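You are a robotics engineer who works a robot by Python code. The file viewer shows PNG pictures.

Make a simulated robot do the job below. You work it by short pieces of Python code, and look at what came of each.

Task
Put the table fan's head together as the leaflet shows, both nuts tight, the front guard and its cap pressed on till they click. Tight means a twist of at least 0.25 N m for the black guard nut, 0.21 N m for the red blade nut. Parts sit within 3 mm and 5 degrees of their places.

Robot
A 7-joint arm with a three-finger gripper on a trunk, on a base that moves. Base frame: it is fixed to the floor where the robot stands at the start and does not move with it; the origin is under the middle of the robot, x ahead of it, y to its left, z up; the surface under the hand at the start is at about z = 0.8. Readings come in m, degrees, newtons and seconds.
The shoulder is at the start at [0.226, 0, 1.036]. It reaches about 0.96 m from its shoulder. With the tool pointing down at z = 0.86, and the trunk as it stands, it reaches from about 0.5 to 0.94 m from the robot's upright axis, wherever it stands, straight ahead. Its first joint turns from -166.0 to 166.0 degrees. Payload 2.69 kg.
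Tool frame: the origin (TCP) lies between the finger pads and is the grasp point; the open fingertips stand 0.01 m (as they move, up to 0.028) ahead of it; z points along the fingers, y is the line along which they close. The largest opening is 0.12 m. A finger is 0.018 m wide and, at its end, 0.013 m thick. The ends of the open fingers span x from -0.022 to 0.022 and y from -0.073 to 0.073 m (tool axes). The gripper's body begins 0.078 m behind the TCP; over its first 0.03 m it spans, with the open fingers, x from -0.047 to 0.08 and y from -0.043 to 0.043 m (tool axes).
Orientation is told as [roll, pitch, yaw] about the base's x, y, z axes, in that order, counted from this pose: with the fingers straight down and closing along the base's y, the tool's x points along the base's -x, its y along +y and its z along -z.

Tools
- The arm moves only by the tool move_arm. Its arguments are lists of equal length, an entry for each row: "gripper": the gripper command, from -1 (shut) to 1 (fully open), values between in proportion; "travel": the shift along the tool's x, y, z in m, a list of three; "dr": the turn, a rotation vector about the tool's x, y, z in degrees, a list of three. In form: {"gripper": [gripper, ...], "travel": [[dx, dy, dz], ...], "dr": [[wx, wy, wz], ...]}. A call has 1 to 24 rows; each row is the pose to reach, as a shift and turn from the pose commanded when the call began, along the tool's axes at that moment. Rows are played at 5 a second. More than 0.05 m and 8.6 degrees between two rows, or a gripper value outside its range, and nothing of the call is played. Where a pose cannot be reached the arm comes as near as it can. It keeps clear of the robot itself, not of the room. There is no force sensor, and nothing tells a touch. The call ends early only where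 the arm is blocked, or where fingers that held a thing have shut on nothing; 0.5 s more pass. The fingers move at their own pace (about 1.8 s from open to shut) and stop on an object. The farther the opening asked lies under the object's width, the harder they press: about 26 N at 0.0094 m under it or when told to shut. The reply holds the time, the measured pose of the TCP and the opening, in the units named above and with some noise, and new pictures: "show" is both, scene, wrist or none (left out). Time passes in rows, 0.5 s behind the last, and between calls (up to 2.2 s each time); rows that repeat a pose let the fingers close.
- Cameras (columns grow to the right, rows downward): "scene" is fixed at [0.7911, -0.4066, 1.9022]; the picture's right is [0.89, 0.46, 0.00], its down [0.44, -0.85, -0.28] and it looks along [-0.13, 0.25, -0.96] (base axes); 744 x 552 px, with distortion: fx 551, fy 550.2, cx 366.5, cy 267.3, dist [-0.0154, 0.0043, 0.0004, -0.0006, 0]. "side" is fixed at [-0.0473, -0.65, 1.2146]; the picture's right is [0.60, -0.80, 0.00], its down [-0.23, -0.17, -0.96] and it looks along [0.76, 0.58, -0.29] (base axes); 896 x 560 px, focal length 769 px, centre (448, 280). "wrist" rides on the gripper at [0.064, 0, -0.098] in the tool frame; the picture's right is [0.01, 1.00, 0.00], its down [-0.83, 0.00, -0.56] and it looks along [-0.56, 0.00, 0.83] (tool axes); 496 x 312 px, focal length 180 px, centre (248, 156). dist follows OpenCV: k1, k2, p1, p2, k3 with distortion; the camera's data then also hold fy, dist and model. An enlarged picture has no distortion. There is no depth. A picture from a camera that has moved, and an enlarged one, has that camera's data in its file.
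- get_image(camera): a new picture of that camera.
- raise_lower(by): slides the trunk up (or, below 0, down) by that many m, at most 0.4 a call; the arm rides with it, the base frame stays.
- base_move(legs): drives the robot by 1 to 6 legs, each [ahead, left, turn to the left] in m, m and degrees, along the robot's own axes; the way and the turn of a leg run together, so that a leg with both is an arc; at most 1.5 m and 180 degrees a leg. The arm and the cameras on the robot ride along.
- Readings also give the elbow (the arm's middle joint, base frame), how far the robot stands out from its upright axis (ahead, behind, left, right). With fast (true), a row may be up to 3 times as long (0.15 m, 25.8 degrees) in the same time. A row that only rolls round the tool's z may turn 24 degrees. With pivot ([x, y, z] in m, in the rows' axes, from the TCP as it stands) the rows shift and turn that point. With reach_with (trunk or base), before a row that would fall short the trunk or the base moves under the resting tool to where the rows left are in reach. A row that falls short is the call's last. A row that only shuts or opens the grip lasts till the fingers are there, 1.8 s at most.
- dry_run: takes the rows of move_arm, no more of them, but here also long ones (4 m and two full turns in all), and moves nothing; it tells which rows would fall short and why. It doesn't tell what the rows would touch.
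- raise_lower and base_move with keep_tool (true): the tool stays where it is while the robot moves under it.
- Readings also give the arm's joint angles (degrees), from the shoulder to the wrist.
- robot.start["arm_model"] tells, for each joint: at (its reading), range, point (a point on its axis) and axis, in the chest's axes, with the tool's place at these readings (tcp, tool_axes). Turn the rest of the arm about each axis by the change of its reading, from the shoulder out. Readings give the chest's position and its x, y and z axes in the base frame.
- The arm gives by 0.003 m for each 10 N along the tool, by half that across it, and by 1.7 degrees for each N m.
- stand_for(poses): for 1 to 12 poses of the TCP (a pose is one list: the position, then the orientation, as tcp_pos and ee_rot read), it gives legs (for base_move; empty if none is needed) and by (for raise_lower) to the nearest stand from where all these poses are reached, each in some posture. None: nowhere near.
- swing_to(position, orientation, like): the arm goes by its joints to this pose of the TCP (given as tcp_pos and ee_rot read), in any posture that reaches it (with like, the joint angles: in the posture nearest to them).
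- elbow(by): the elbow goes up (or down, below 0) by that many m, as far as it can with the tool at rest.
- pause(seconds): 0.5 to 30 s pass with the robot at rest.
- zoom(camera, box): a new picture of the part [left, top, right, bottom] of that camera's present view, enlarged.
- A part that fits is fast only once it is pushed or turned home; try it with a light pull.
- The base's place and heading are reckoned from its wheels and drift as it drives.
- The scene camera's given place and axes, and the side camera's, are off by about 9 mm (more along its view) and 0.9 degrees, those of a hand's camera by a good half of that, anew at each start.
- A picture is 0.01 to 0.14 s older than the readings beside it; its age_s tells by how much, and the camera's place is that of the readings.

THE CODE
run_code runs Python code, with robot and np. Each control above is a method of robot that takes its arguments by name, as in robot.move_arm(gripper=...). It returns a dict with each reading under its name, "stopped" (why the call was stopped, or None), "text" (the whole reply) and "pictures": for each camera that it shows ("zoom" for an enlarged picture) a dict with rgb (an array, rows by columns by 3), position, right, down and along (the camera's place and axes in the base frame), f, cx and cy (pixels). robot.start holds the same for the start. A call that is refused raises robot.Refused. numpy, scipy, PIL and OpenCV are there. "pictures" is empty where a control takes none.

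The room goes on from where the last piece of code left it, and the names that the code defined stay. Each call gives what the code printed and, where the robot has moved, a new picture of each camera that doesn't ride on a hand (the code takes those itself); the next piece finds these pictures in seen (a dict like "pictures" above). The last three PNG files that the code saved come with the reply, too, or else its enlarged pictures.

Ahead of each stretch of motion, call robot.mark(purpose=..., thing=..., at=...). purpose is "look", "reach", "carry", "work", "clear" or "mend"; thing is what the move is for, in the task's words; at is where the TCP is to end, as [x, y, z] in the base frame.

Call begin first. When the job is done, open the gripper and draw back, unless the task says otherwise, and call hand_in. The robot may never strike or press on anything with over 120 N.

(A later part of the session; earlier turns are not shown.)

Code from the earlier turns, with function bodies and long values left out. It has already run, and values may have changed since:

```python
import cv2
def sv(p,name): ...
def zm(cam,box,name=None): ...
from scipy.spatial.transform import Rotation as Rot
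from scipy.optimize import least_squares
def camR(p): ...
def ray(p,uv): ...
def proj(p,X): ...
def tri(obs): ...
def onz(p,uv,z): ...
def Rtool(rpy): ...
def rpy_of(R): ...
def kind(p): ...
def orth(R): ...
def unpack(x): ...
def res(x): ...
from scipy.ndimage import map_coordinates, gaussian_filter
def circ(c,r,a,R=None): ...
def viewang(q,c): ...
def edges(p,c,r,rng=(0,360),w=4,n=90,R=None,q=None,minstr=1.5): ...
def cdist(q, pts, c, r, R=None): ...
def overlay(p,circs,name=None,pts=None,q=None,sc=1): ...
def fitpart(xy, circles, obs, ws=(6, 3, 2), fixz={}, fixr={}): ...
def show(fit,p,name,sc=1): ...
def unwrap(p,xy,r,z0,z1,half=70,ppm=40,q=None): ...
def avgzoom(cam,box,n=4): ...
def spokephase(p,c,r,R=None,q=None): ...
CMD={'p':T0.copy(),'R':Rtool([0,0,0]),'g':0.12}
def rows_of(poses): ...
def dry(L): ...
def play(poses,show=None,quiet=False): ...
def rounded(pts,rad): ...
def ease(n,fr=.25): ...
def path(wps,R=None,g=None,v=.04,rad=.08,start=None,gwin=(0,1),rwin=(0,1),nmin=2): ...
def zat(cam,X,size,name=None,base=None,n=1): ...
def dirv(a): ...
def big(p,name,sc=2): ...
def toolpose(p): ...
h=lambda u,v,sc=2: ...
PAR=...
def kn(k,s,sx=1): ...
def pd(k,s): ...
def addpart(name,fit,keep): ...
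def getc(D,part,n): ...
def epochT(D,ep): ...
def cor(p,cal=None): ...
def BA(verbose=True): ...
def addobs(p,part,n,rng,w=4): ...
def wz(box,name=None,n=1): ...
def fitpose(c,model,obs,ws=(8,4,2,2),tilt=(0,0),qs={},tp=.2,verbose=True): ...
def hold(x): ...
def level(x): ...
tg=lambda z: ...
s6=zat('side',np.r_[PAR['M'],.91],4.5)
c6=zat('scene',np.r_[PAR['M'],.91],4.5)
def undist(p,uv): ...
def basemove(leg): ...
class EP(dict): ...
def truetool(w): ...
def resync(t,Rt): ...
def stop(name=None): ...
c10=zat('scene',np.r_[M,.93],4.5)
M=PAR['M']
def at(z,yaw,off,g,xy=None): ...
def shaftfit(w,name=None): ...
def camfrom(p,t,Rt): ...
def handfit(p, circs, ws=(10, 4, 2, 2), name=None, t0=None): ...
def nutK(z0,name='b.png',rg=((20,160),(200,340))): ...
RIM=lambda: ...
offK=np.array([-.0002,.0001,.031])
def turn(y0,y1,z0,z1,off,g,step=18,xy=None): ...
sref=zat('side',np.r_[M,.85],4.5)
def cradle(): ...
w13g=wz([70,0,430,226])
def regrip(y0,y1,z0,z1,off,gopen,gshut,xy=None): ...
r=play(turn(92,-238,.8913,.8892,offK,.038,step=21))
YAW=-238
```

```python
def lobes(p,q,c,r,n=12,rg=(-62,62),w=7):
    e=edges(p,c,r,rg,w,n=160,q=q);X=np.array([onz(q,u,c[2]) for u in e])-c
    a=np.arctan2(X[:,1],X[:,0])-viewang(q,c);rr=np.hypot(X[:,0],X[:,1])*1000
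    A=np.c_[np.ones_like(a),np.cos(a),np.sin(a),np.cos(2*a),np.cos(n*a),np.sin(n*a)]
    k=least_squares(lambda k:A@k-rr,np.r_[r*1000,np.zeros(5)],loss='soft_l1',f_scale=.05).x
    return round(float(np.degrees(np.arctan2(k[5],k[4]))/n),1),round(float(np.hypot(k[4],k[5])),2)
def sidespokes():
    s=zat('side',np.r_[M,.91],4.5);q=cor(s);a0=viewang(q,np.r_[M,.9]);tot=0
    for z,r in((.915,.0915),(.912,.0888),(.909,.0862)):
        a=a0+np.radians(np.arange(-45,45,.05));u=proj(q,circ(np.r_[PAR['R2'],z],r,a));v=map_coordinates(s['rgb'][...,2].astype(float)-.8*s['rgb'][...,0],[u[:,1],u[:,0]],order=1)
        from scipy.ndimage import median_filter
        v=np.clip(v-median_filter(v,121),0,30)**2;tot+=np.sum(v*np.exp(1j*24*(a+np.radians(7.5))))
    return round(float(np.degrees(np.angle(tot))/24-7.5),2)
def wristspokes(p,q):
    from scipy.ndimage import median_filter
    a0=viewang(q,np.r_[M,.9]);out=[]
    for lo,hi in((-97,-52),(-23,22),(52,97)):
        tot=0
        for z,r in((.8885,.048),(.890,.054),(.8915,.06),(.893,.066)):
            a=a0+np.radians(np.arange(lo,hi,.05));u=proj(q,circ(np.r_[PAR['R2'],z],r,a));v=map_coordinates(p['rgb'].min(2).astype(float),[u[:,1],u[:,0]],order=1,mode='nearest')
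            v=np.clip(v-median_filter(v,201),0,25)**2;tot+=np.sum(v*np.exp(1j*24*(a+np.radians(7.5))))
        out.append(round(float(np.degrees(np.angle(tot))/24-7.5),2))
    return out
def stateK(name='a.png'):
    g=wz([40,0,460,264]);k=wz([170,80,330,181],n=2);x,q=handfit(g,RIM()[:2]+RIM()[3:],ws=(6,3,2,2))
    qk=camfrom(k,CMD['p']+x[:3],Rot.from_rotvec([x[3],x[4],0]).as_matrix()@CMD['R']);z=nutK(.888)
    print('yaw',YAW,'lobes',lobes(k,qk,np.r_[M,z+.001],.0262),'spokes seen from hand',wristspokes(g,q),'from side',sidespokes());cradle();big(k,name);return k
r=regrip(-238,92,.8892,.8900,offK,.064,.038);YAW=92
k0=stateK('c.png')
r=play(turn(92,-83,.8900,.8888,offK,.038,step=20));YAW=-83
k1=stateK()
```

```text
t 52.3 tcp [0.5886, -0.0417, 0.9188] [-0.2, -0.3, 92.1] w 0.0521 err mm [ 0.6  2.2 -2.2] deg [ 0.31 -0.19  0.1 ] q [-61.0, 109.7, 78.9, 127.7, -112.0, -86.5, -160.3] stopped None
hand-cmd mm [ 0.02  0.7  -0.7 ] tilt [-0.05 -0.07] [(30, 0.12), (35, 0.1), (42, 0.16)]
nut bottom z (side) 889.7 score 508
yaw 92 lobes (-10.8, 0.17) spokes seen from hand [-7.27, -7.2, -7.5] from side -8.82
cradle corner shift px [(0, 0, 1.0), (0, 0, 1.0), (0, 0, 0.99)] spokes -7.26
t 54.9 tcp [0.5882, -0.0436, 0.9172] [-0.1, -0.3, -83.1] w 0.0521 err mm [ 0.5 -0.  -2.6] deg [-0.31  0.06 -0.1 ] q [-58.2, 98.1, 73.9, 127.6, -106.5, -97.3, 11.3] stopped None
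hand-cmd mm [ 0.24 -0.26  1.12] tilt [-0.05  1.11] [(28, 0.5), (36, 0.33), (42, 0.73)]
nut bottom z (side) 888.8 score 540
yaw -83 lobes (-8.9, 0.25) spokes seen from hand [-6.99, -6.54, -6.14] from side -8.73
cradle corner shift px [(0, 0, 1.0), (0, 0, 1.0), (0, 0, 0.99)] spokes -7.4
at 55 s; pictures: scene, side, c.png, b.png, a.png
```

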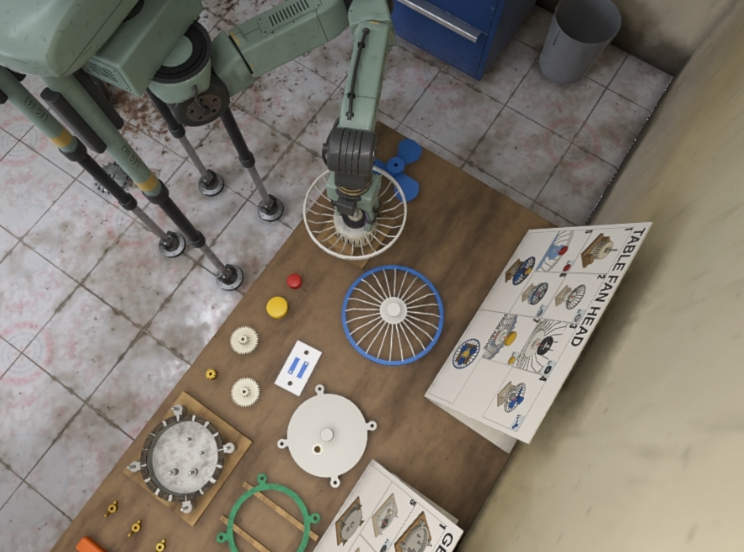

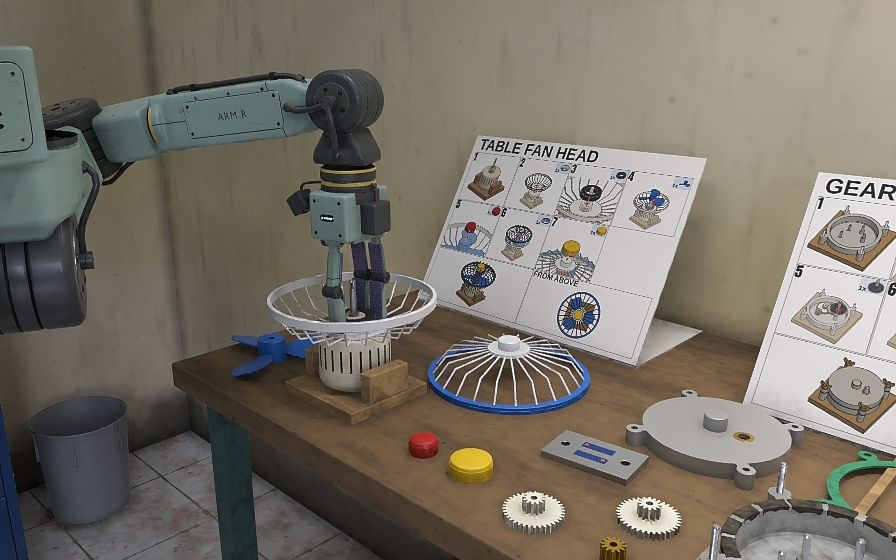

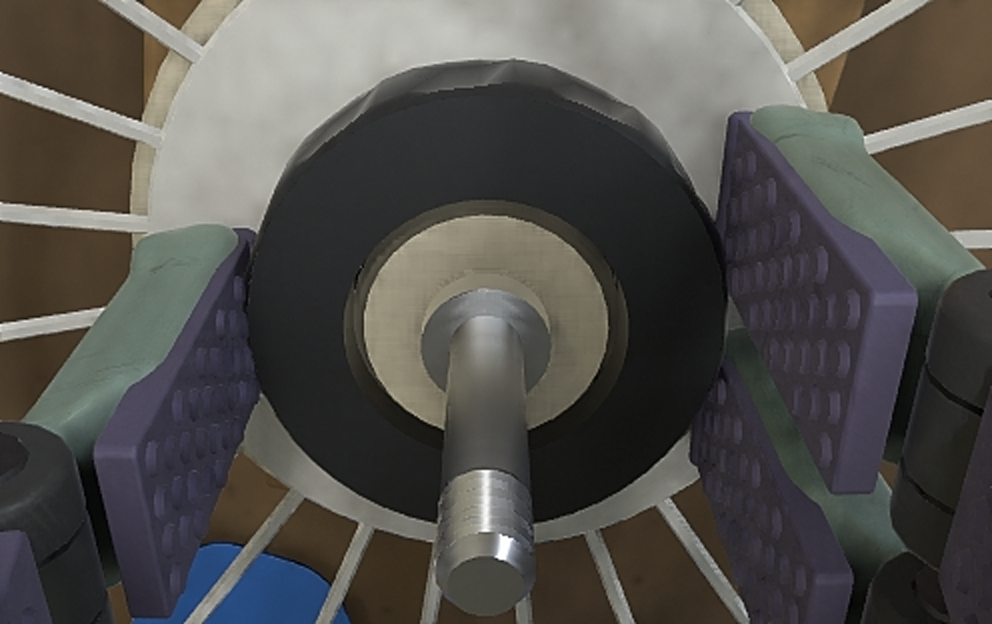

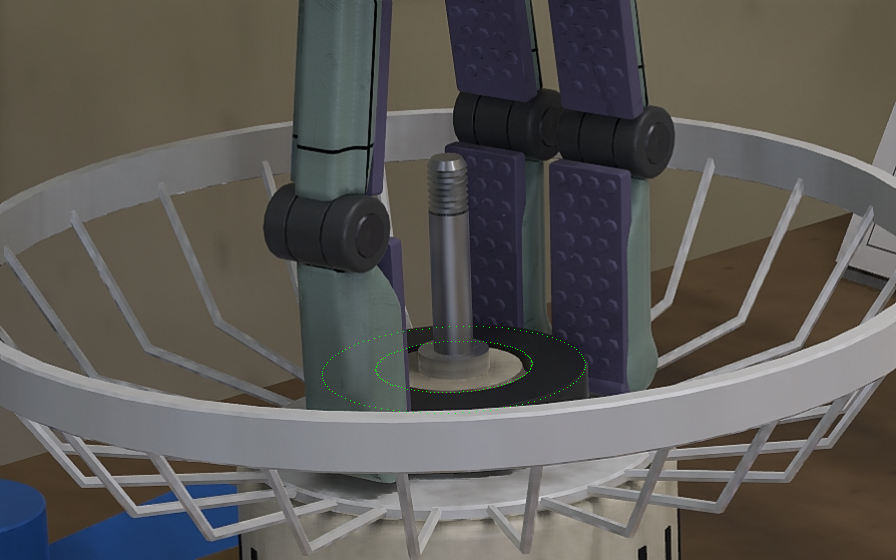

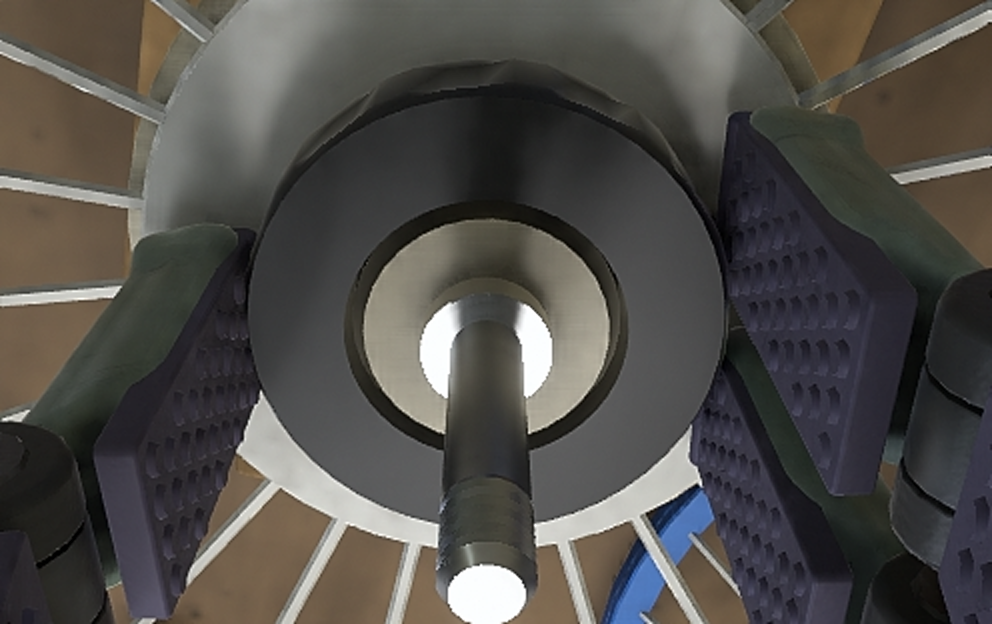

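```python
SP=np.array([.8868,.075,.8945,.9205])
def spoke_seg(k,j,ph,sp,xy):
    d=dirv(ph+15*k);P3=[(.040,sp[0]),(sp[1],sp[2]),(.0965,sp[3])]
    return [np.r_[xy,0]+d*r+[0,0,z] for r,z in P3[j:j+2]]
def ridges(p,q,ph,sp,xy,rg,w,segs=(0,1)):
    if '_g' not in p: p['_g']=gaussian_filter(p['rgb'].astype(float),(0.8,0.8,0))
    a0=np.degrees(viewang(q,np.r_[xy,.9]));out=[];H,W=p['rgb'].shape[:2];G=p['_g'].min(2)
    for k in range(24):
        a=(ph+15*k-a0-rg[0])%360
        if a>rg[1]-rg[0]: continue
        for j in segs:
            A,B=spoke_seg(k,j,ph,sp,xy);ua,ub=proj(q,[A,B]);t=(ub-ua)/np.linalg.norm(ub-ua);n=np.array([-t[1],t[0]])
            for s in np.linspace(.25,.8,6):
                X=A+(B-A)*s;u=proj(q,X)[0]
                if not(10<u[0]<W-10 and 10<u[1]<H-10): continue
                hw=q['f']*.0011/((X-q['position'])@q['along']);ss=np.arange(-hw-w-.5,hw+w+.51,.25)
                pr=np.mean([map_coordinates(G,(u+ss[:,None]*n+m*t).T[::-1],order=1) for m in(-2,-1,0,1,2)],0);g=pr[4:]-pr[:-4];sm=ss[2:-2]
                i1,i2=np.argmax(g),np.argmin(g)
                if g[i1]<4 or g[i2]>-4 or not(1.0*hw<sm[i2]-sm[i1]<3.4*hw+1): continue
                cen=lambda g,i:(lambda ww:np.sum(ww*sm[max(0,i-4):i+5])/ww.sum())(np.maximum(g[max(0,i-4):i+5]-.6*g[i],0))
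                out.append((k,j,u+n*(cen(g,i1)+cen(-g,i2))/2))
    return out
def rdist(q,Rg,ph,sp,xy):
    A=np.array([spoke_seg(k,j,ph,sp,xy) for k,j,u in Rg]);ua,ub=proj(q,A[:,0]),proj(q,A[:,1]);t=ub-ua;t/=np.linalg.norm(t,axis=1)[:,None];d=np.array([u for k,j,u in Rg])-ua
    return t[:,0]*d[:,1]-t[:,1]*d[:,0]
x=np.r_[-7.4,SP]
for w in(6,3,2):
    OB=[(cor(p),ridges(p,cor(p),x[0],x[1:],PAR['R2'],rg,w)) for p,rg in((s6,(90,270)),(c6,(20,200)),(c10,(-110,110)))]
    s=least_squares(lambda x:np.concatenate([rdist(q,R_,x[0],x[1:],PAR['R2']) for q,R_ in OB]),x,loss='soft_l1',f_scale=.4,x_scale=[1,1e-3,1e-3,1e-3,1e-3]);x=s.x
print(x,[len(o[1]) for o in OB],np.median(abs(s.fun)));SP=x[1:];PH0=x[0]
def guardphase(ph):
    s=zat('side',np.r_[M,.91],4.5);c=zat('scene',np.r_[M,.91],4.5);x=np.r_[ph,PAR['R2']]
    for w in(8,3,2):
        OB=[(cor(p),ridges(p,cor(p),x[0],SP,x[1:],rg,w)) for p,rg in((s,(90,270)),(c,(-120,120)))]
        r=least_squares(lambda x:np.concatenate([rdist(q,R_,x[0],SP,x[1:]) for q,R_ in OB]),x,loss='cauchy',f_scale=.5,x_scale=[1,1e-3,1e-3]);x=r.x
    print('guard phase',round(x[0],2),np.round(x[1:]*1000,2),len(r.fun),round(np.median(abs(r.fun)),2));return x
def hand6(gp,name=None,extra=True,x0=None):
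    p=wz([40,0,460,264],n=2);k=wz([170,80,330,181],n=2);x=np.zeros(6) if x0 is None else np.array(x0,float)
    Q=lambda x,p:camfrom(p,CMD['p']+x[:3],Rot.from_rotvec(x[3:]).as_matrix()@CMD['R'])
    C=[(p,np.r_[gp[1:],PAR['R2.ro'][0]],PAR['R2.ro'][1],rg) for rg in((60,130),(230,300))]
    if extra: C+=[(k,*getc(PAR,'M','bt'),(-140,140))]
    for w in(5,3,2,1.5):
        Rg=ridges(p,Q(x,p),gp[0],SP,gp[1:],(-115,115),w);E=[edges(pp,c,r,rg,w*(2 if pp is k else 1),n=50,q=Q(x,pp)) for pp,c,r,rg in C]
        f=lambda x:np.concatenate([rdist(Q(x,p),Rg,gp[0],SP,gp[1:])]+[cdist(Q(x,pp),e,c,r) for e,(pp,c,r,rg) in zip(E,C)]+[x/np.r_[.01,.01,.01,.004,.004,1]])
        r=least_squares(f,x,loss='soft_l1',f_scale=.3,x_scale=1e-3);x=r.x
    print('hand-cmd mm',np.round(x[:3]*1000,2),'deg',np.round(np.degrees(x[3:]),2),len(Rg),round(np.median(abs(r.fun)),2))
    if name: overlay(p,[(c,r) for pp,c,r,rg in C],name,np.array([u for a,b,u in Rg]),q=Q(x,p),sc=2)
    return x,k,Q(x,k)
gp=guardphase(PH0);x,k,qk=hand6(gp,'a.png');print(lobes(k,qk,np.r_[M,.8898],.0262,w=5))
```

```text
[-7.165   0.8872  0.078   0.8936  0.9204] [114, 134, 158] 0.3152129612097614
guard phase -7.13 [587.57 -43.97] 247 0.17
hand-cmd mm [0.25 0.42 0.82] deg [-0.7   0.97 -0.3 ] 107 0.31
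(-9.0, 0.25)
at 55 s; pictures: a.png
```

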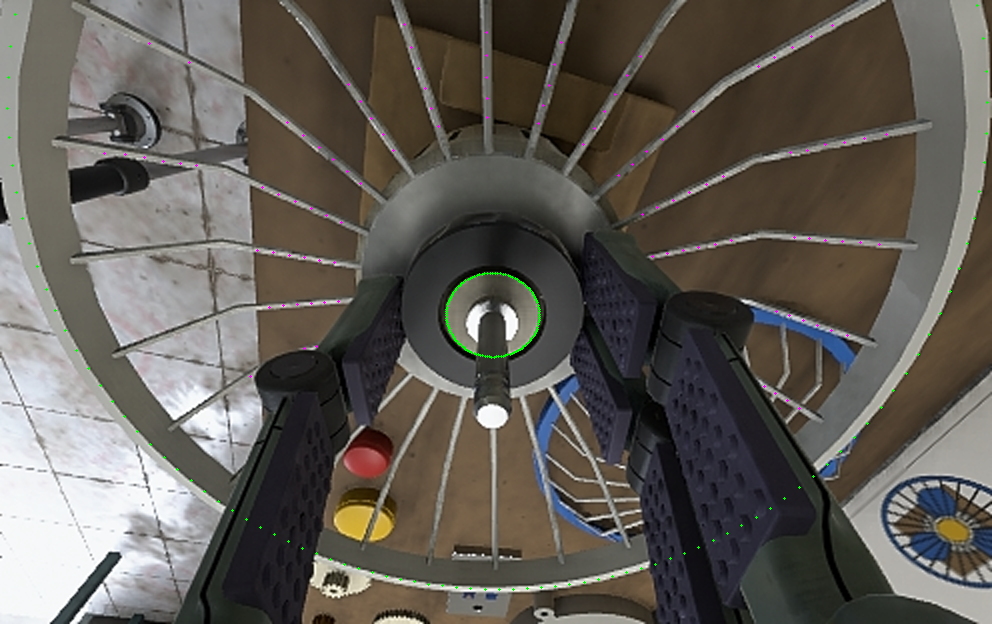

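```python
def hand6(gp,name=None,extra=True,x0=None,rg=(-115,115),segs=(0,1)):
    p=wz([40,0,460,264],n=2);k=wz([170,80,330,181],n=2);x=np.zeros(6) if x0 is None else np.array(x0,float)
    Q=lambda x,p:camfrom(p,CMD['p']+x[:3],Rot.from_rotvec(x[3:]).as_matrix()@CMD['R'])
    for it,w in enumerate((5,3,2,1.5)):
        C=[(p,np.r_[gp[1:],PAR['R2.rib'][0]],PAR['R2.rib'][1],r_) for r_ in((60,130),(230,300))] if it>1 else []
        if extra and it>0: C+=[(k,*getc(PAR,'M','bt'),(-140,140))]
        Rg=ridges(p,Q(x,p),gp[0],SP,gp[1:],rg,w,segs);E=[edges(pp,c,r,r_,w,n=50,q=Q(x,pp)) for pp,c,r,r_ in C]
        f=lambda x:np.concatenate([rdist(Q(x,p),Rg,gp[0],SP,gp[1:])]+[cdist(Q(x,pp),e,c,r) for e,(pp,c,r,r_) in zip(E,C)]+[np.tile(x/np.r_[.03,.03,.03,.015,.015,10],10)])
        r=least_squares(f,x,loss='soft_l1',f_scale=.3,x_scale=1e-3);x=r.x
    print('hand-cmd mm',np.round(x[:3]*1000,2),'deg',np.round(np.degrees(x[3:]),2),len(Rg),round(np.median(abs(r.fun)),2))
    if name: overlay(p,[(c,r) for pp,c,r,r_ in C],name,np.array([u for a,b,u in Rg]),q=Q(x,p),sc=2)
    return x,k,Q(x,k)
x,k,qk=hand6(gp);lag0=np.degrees(x[5]);lob0=lobes(k,qk,np.r_[M,.8898],.0262,w=5);print(lob0)
ZC=.8888
def stepK(d):
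    global YAW,ZC,gp
    r=play(turn(YAW,YAW-d,ZC,ZC-d/360*.002,offK,CMD['g'],step=9));YAW-=d;ZC-=d/360*.002
    gp=guardphase(gp[0]);x,k,qk=hand6(gp);z=nutK(.887);lb=lobes(k,qk,np.r_[M,z+.001],.0262,w=5);print('yaw',YAW,'lobes',lb);cradle();big(k,'a.png')
    return np.degrees(x[5]),lb[0]
print(stepK(25))
```

```text
hand-cmd mm [ 0.02 -0.15 -0.6 ] deg [-0.5  -0.07  0.03] 103 0.15
(-11.7, 0.23)
t 56.0 tcp [0.588, -0.0436, 0.917] [-0.2, -0.3, -108.3] w 0.0521 err mm [ 0.2 -0.1 -2.7] deg [-0.22  0.28 -0.3 ] q [-58.3, 98.8, 74.2, 127.5, -106.9, -96.8, 36.6] stopped None
guard phase -7.15 [587.59 -43.98] 261 0.15
hand-cmd mm [-0.09 -0.19 -0.62] deg [-0.38  0.05 -0.11] 105 0.12
nut bottom z (side) 888.7 score 1729
yaw -108 lobes (-11.0, 0.23)
cradle corner shift px [(0, 0, 1.0), (0, 0, 1.0), (0, 0, 0.99)] spokes -7.3
(np.float64(-0.10604169980536926), -11.0)
at 56 s; pictures: scene, side, b.png, a.png
```

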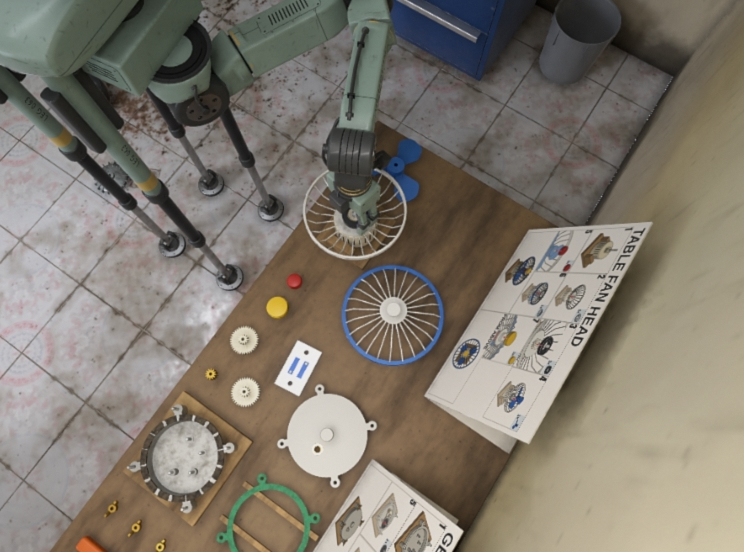

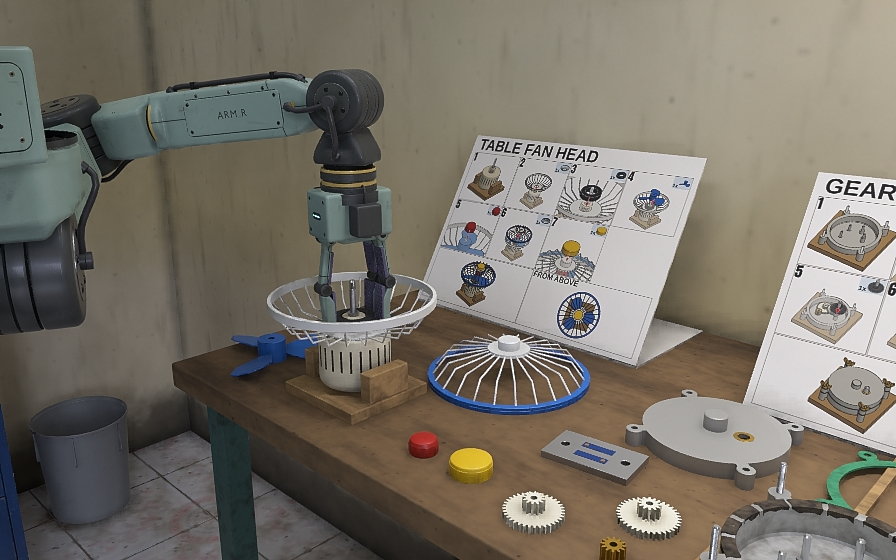

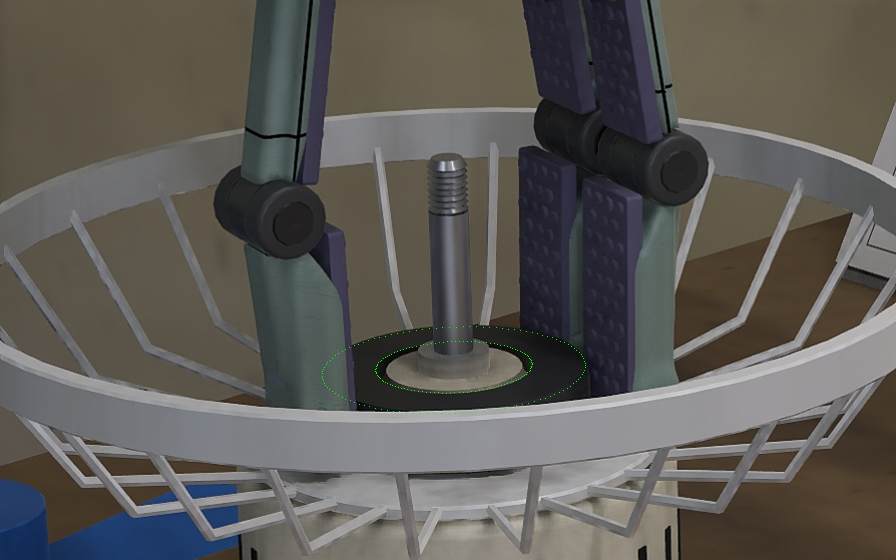

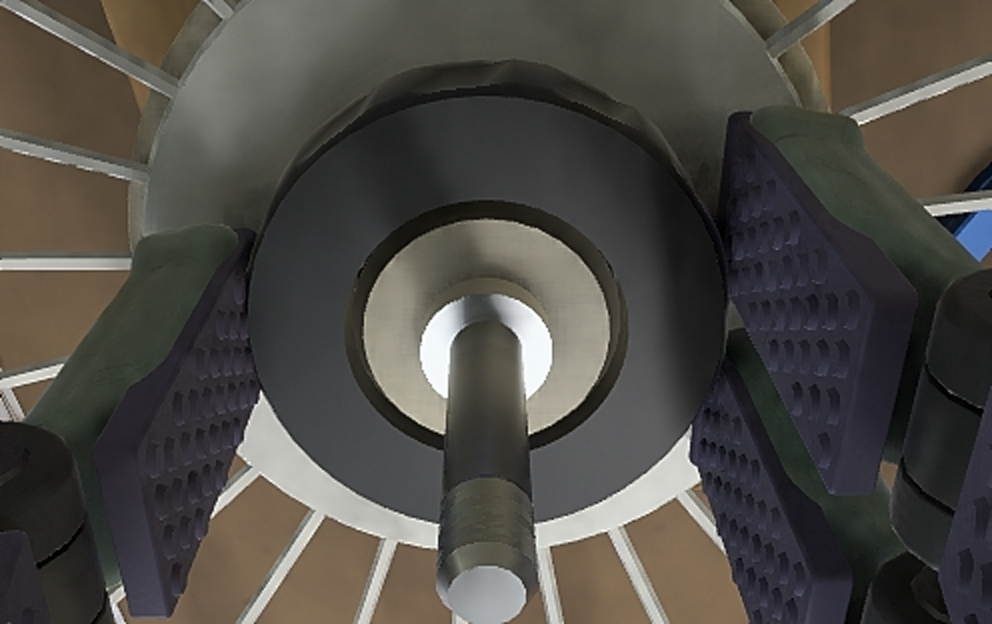

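```python
print(stepK(35))
```

```text
t 57.4 tcp [0.5877, -0.0435, 0.9169] [-0.1, -0.1, -143.2] w 0.0521 err mm [-0.2  0.  -2.6] deg [ 0.02  0.14 -0.2 ] q [-58.2, 98.8, 74.2, 127.5, -106.8, -97.0, 71.3] stopped None
guard phase -7.15 [587.59 -43.97] 259 0.16
hand-cmd mm [-0.24 -0.16 -0.59] deg [-0.16  0.06  0.1 ] 116 0.14
nut bottom z (side) 888.5 score 2013
yaw -143 lobes (-10.9, 0.21)
cradle corner shift px [(0, 0, 1.0), (0, 0, 1.0), (0, 0, 0.98)] spokes -7.28
(np.float64(0.10277702598885372), -10.9)
at 57 s; pictures: scene, side, b.png, a.png
```

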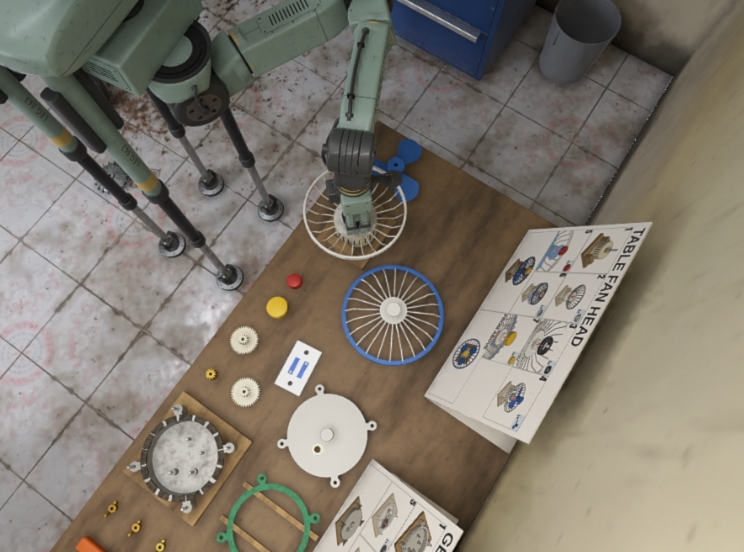

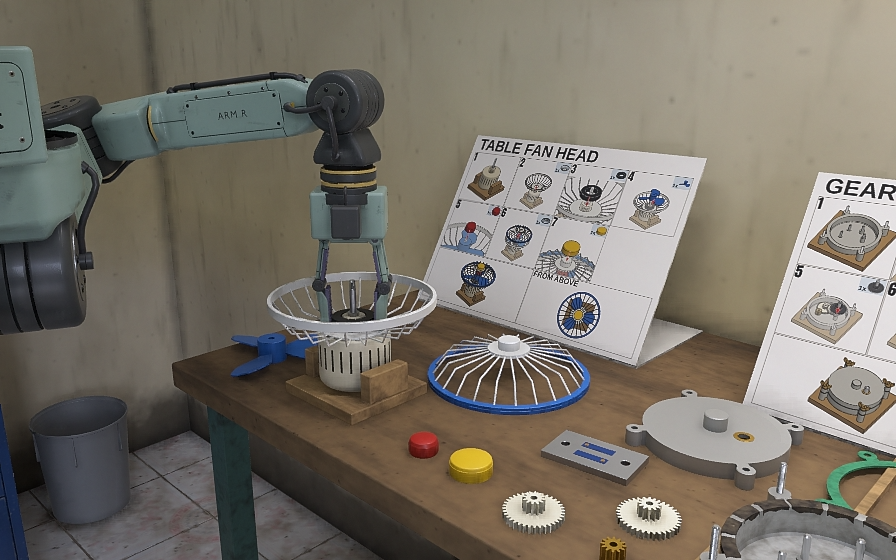

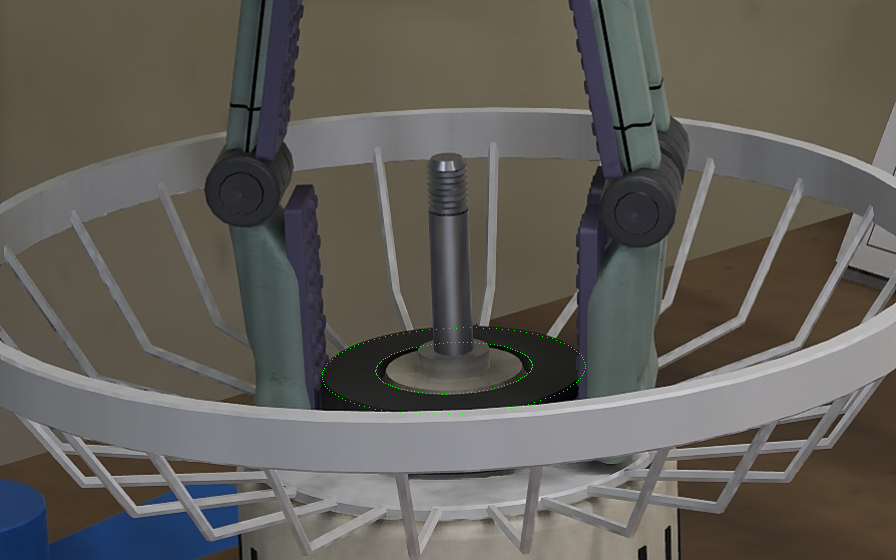

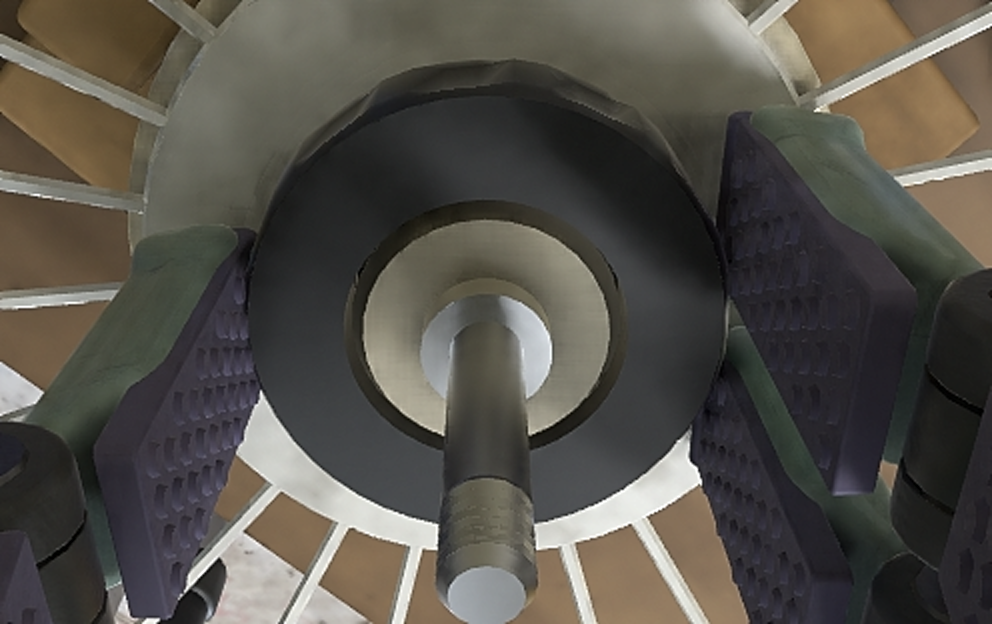

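```python
print(stepK(20))
```

```text
t 58.4 tcp [0.5858, -0.0431, 0.9175] [-0.2, 0.0, -163.4] w 0.0521 err mm [-2.2  0.5 -1.9] deg [ 0.19  0.06 -0.4 ] q [-57.6, 96.8, 73.2, 127.5, -105.9, -99.1, 91.0] stopped None
guard phase -7.15 [587.59 -43.98] 252 0.15
hand-cmd mm [-0.26 -0.09 -0.63] deg [-0.11  0.25 -0.09] 123 0.13
nut bottom z (side) 888.4 score 1803
yaw -163 lobes (-10.5, 0.23)
cradle corner shift px [(0, 0, 1.0), (0, 0, 1.0), (0, 0, 0.98)] spokes -7.46
(np.float64(-0.08886619126025588), -10.5)
at 58 s; pictures: scene, side, b.png, a.png
```

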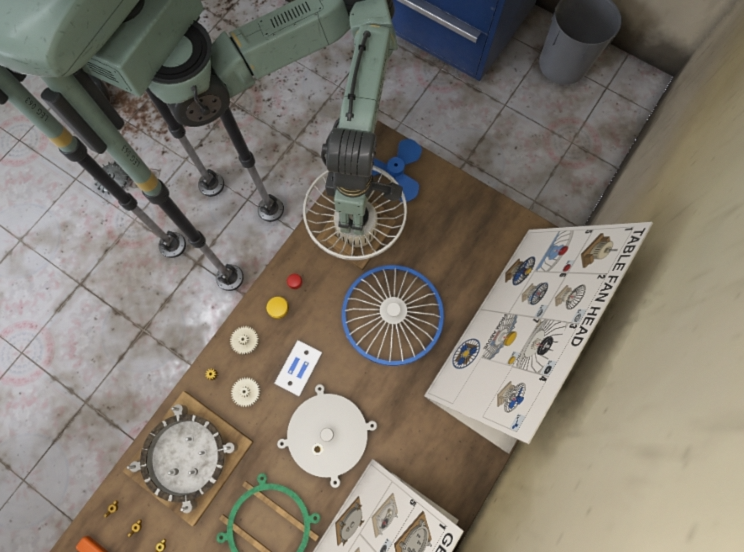

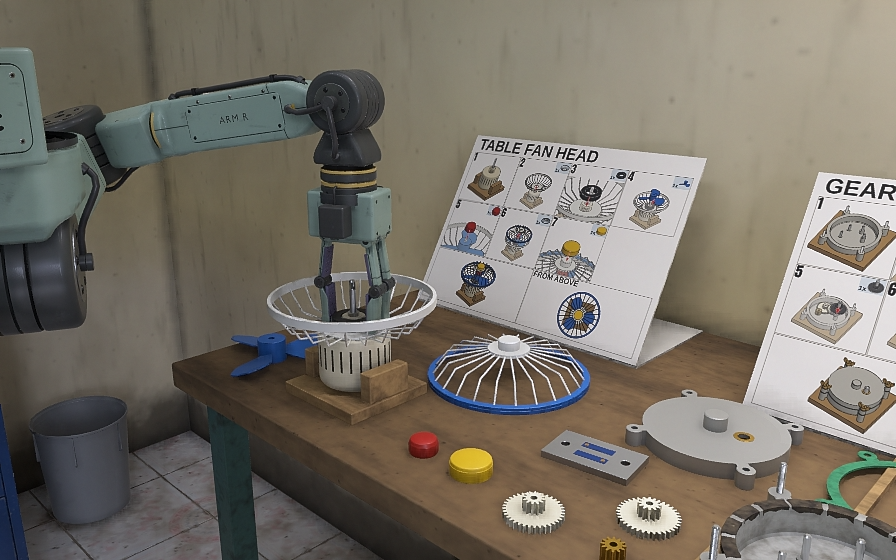

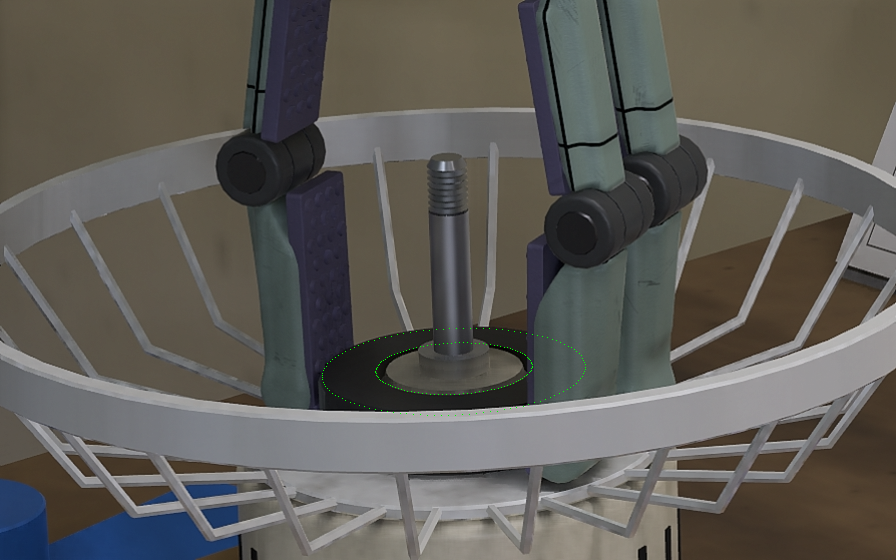

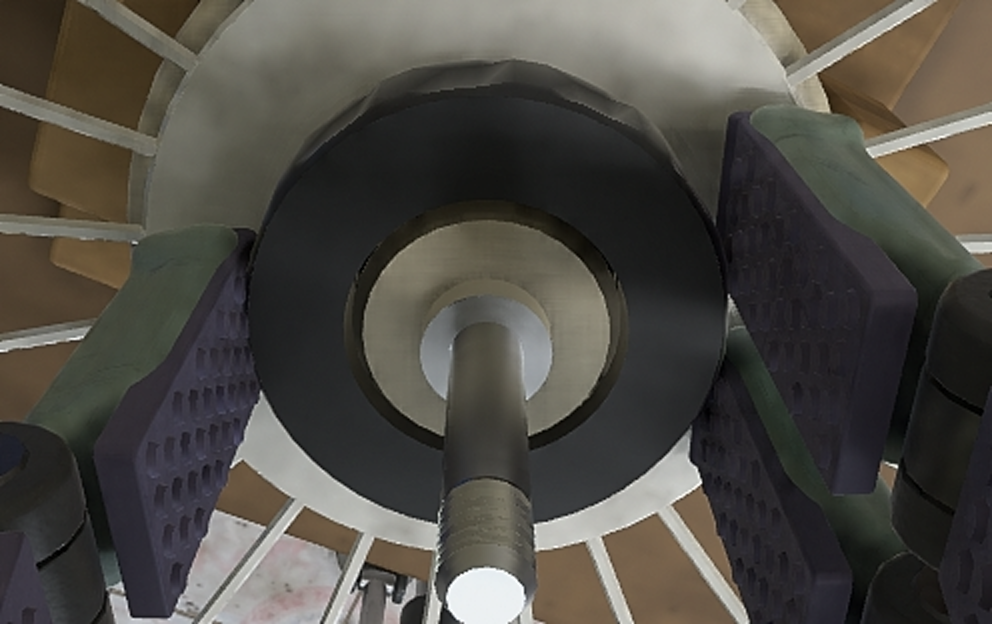

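```python
print(stepK(28))
```

```text
t 59.5 tcp [0.5857, -0.0429, 0.9174] [-0.2, 0.0, 168.8] w 0.0521 err mm [-2.4  0.8 -1.8] deg [ 0.2  -0.04 -0.2 ] q [-57.4, 96.5, 73.2, 127.6, -105.6, -99.3, 118.5] stopped None
guard phase -7.13 [587.56 -43.96] 240 0.18
hand-cmd mm [-0.26  0.03 -0.6 ] deg [0.02 0.27 0.24] 129 0.13
nut bottom z (side) 892.7 score 327
yaw -191 lobes (-6.2, 0.86)
cradle corner shift px [(0, 0, 1.0), (0, 0, 1.0), (0, 0, 0.99)] spokes -7.38
(np.float64(0.24155689359730978), -6.2)
at 59 s; pictures: scene, side, b.png, a.png
```

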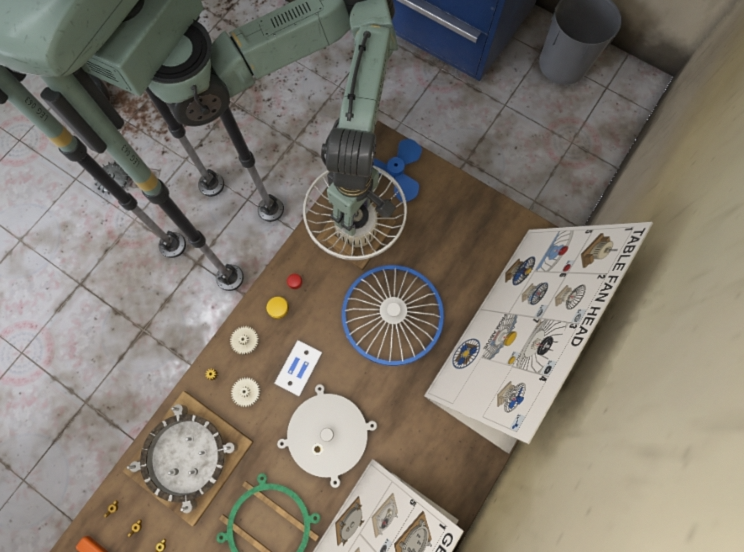

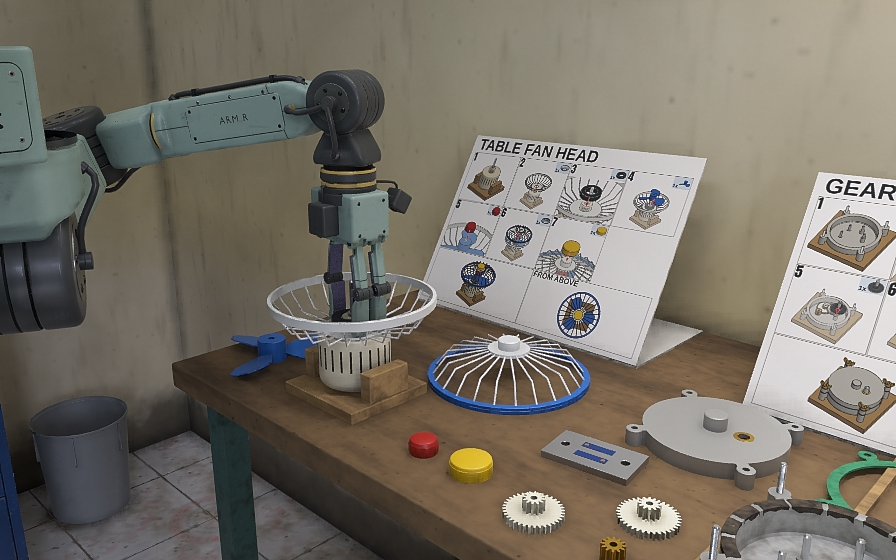

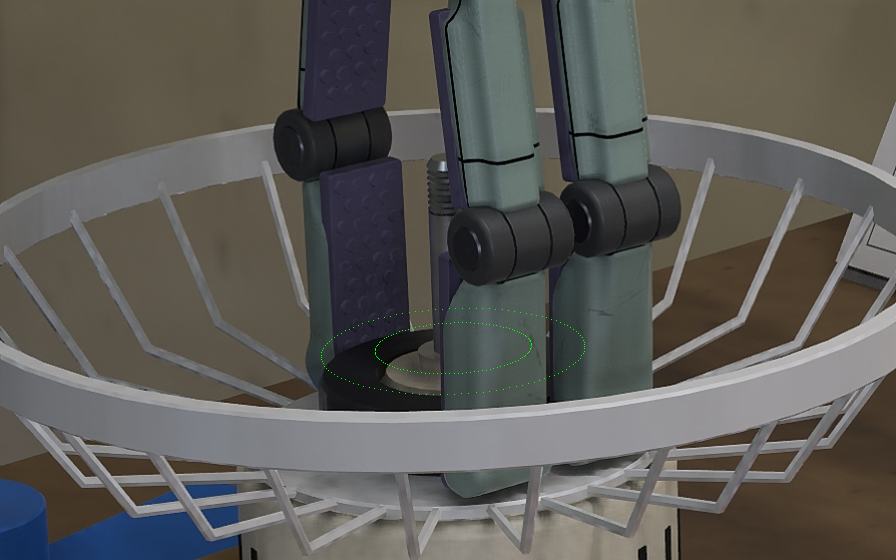

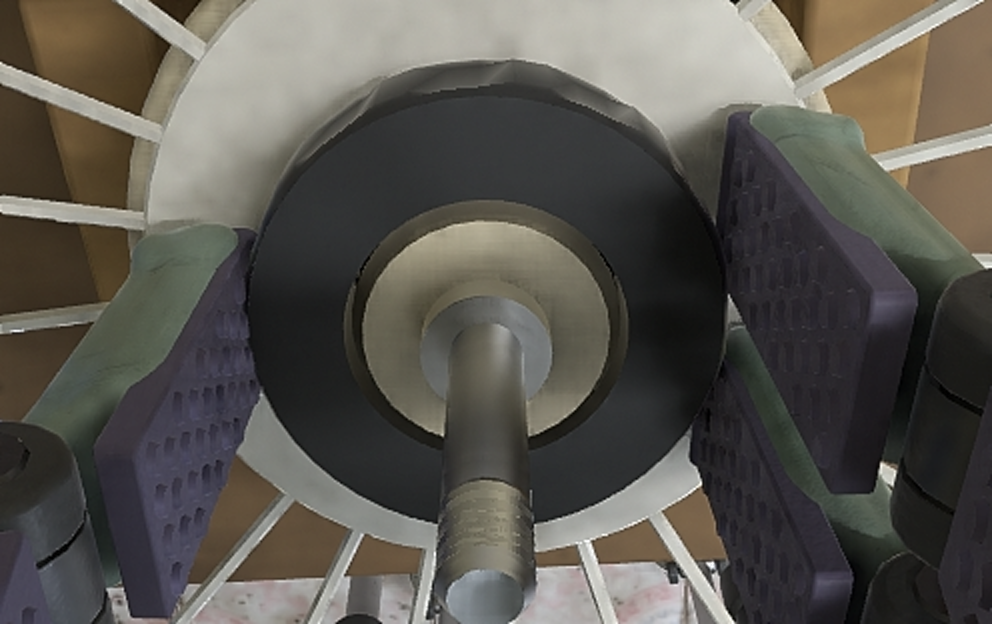

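```python
def stepK(d):
    global YAW,ZC,gp
    r=play(turn(YAW,YAW-d,ZC,ZC-d/360*.001,offK,CMD['g'],step=8));YAW-=d;ZC-=d/360*.001
    gp=guardphase(gp[0]);x,k,qk=hand6(gp);lb=lobes(k,qk,np.r_[M,.8892],.0262,w=5);print('yaw',YAW,'lobes',lb);cradle();big(k,'a.png')
    return np.degrees(x[5]),lb[0]
print(stepK(22))
```

```text
t 60.6 tcp [0.5858, -0.0426, 0.9173] [-0.2, -0.1, 147.1] w 0.0521 err mm [-2.3  1.2 -1.8] deg [ 0.22 -0.02  0.1 ] q [-57.9, 97.9, 73.8, 127.6, -106.2, -98.0, 140.9] stopped None
guard phase -7.13 [587.56 -43.97] 263 0.19
hand-cmd mm [-0.27  0.13 -0.68] deg [0.11 0.19 0.18] 118 0.12
yaw -213 lobes (-11.3, 0.18)
cradle corner shift px [(0, 0, 1.0), (0, 0, 1.0), (0, 0, 0.99)] spokes -7.42
(np.float64(0.17565895411662608), -11.3)
at 61 s; pictures: scene, side, a.png
```

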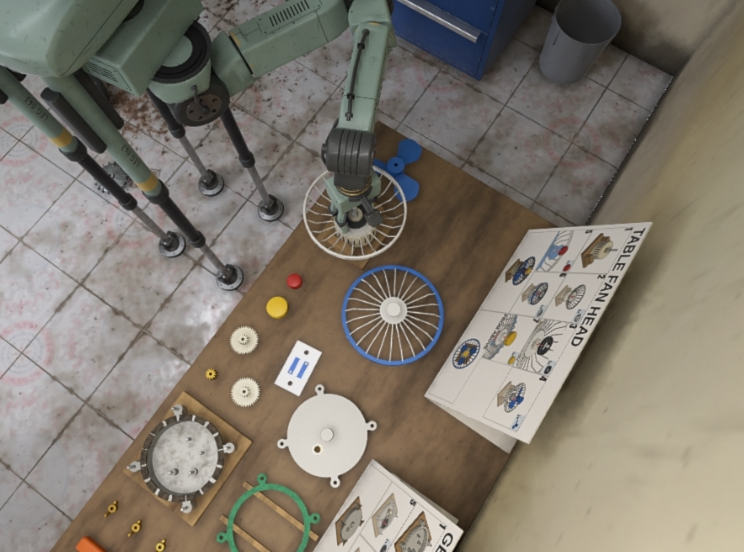

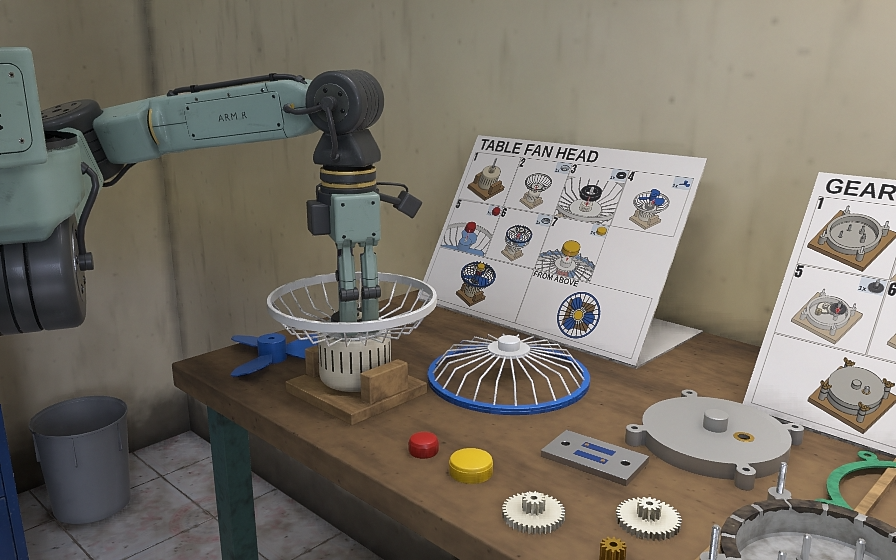

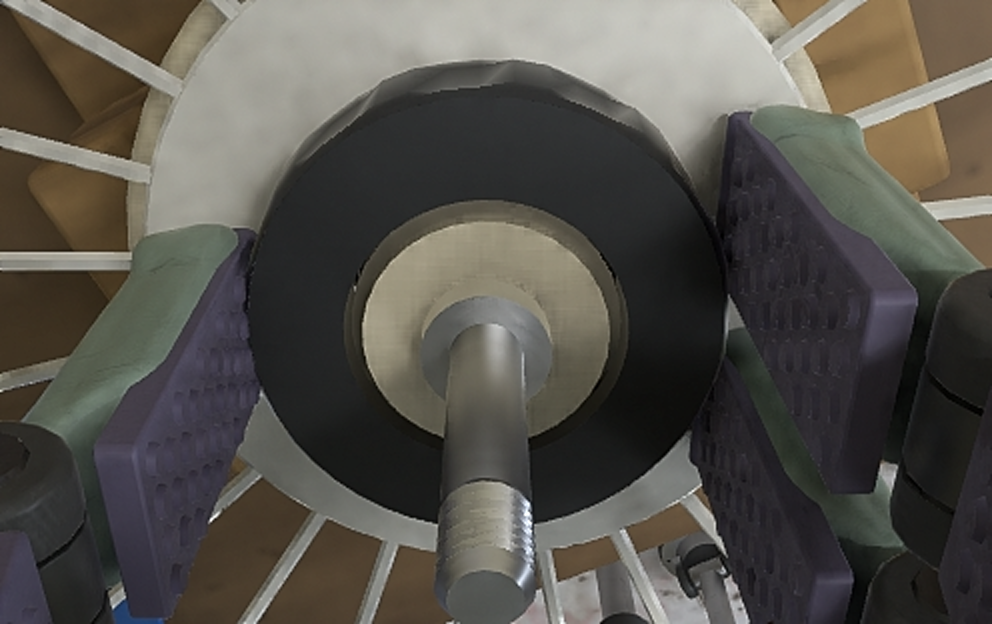

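```python
print(stepK(26))
```

```text
t 61.7 tcp [0.5878, -0.0425, 0.9181] [-0.3, -0.2, 120.8] w 0.0521 err mm [-0.2  1.4 -1. ] deg [ 0.33 -0.15 -0.2 ] q [-57.2, 95.6, 72.5, 127.7, -105.1, -100.4, 166.3] stopped None
guard phase -7.13 [587.57 -43.96] 265 0.18
hand-cmd mm [-0.25  0.24 -0.75] deg [ 0.16 -0.03  0.  ] 125 0.12
yaw -239 lobes (-10.6, 0.18)
cradle corner shift px [(0, 0, 1.0), (0, 0, 1.0), (0, 0, 0.99)] spokes -7.43
(np.float64(0.002270837030238543), -10.6)
at 62 s; pictures: scene, side, a.png
```

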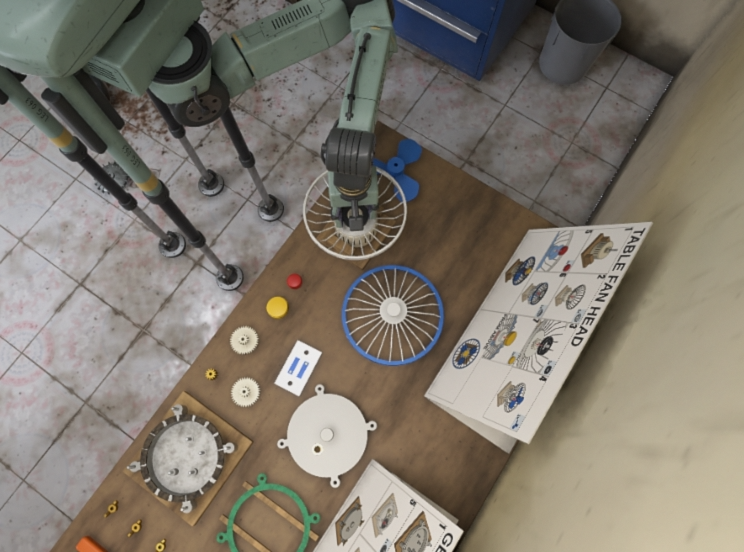

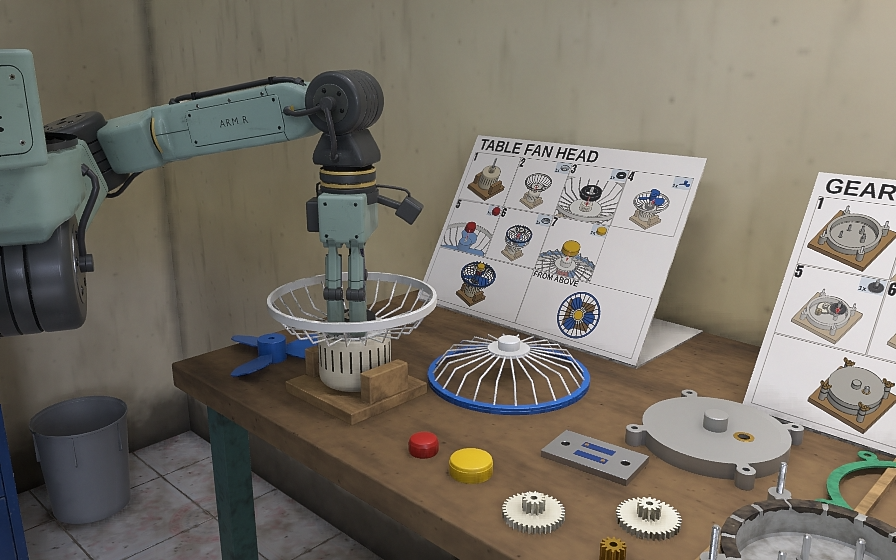

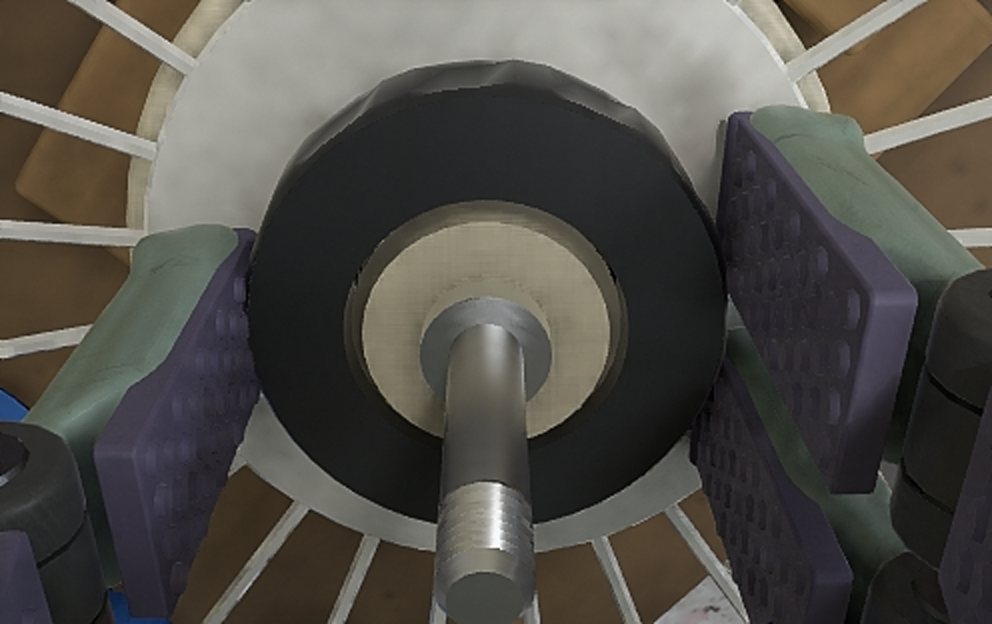

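```python
r=regrip(YAW,92,ZC,.8890,offK,.064,.038);YAW=92;ZC=.8890
x,k,qk=hand6(gp);print(lobes(k,qk,np.r_[M,.889],.0262,w=5));z=nutK(.886);big(k,'c.png')
print(stepK(55));z=nutK(.885)
```

```text
t 66.6 tcp [0.5881, -0.0436, 0.9194] [-0.1, 0.0, 91.9] w 0.0519 err mm [ 0.1  0.3 -0.6] deg [ 0.  -0.1 -0.1] q [-61.3, 111.4, 79.7, 127.6, -113.0, -84.9, -159.3] stopped None
hand-cmd mm [ 0.    0.08 -0.4 ] deg [ 0.17  0.09 -0.02] 129 0.12
(-12.2, 0.18)
nut bottom z (side) 888.2 score 105
t 68.7 tcp [0.5884, -0.0437, 0.9191] [0.0, -0.1, 36.8] w 0.0519 err mm [ 0.7  0.2 -0.7] deg [ 0.06 -0.08 -0.2 ] q [-59.6, 103.7, 76.3, 127.6, -109.0, -92.2, -107.1] stopped None
guard phase -7.15 [587.6  -43.96] 259 0.17
hand-cmd mm [ 0.02  0.07 -0.56] deg [ 0.1  -0.14  0.02] 124 0.16
yaw 37 lobes (-11.2, 0.19)
cradle corner shift px [(0, 0, 1.0), (0, 0, 1.0), (0, 0, 0.99)] spokes -7.35
(np.float64(0.01847237210805041), -11.2)
nut bottom z (side) 887.8 score 750
at 69 s; pictures: scene, side, c.png, a.png, b.png
```

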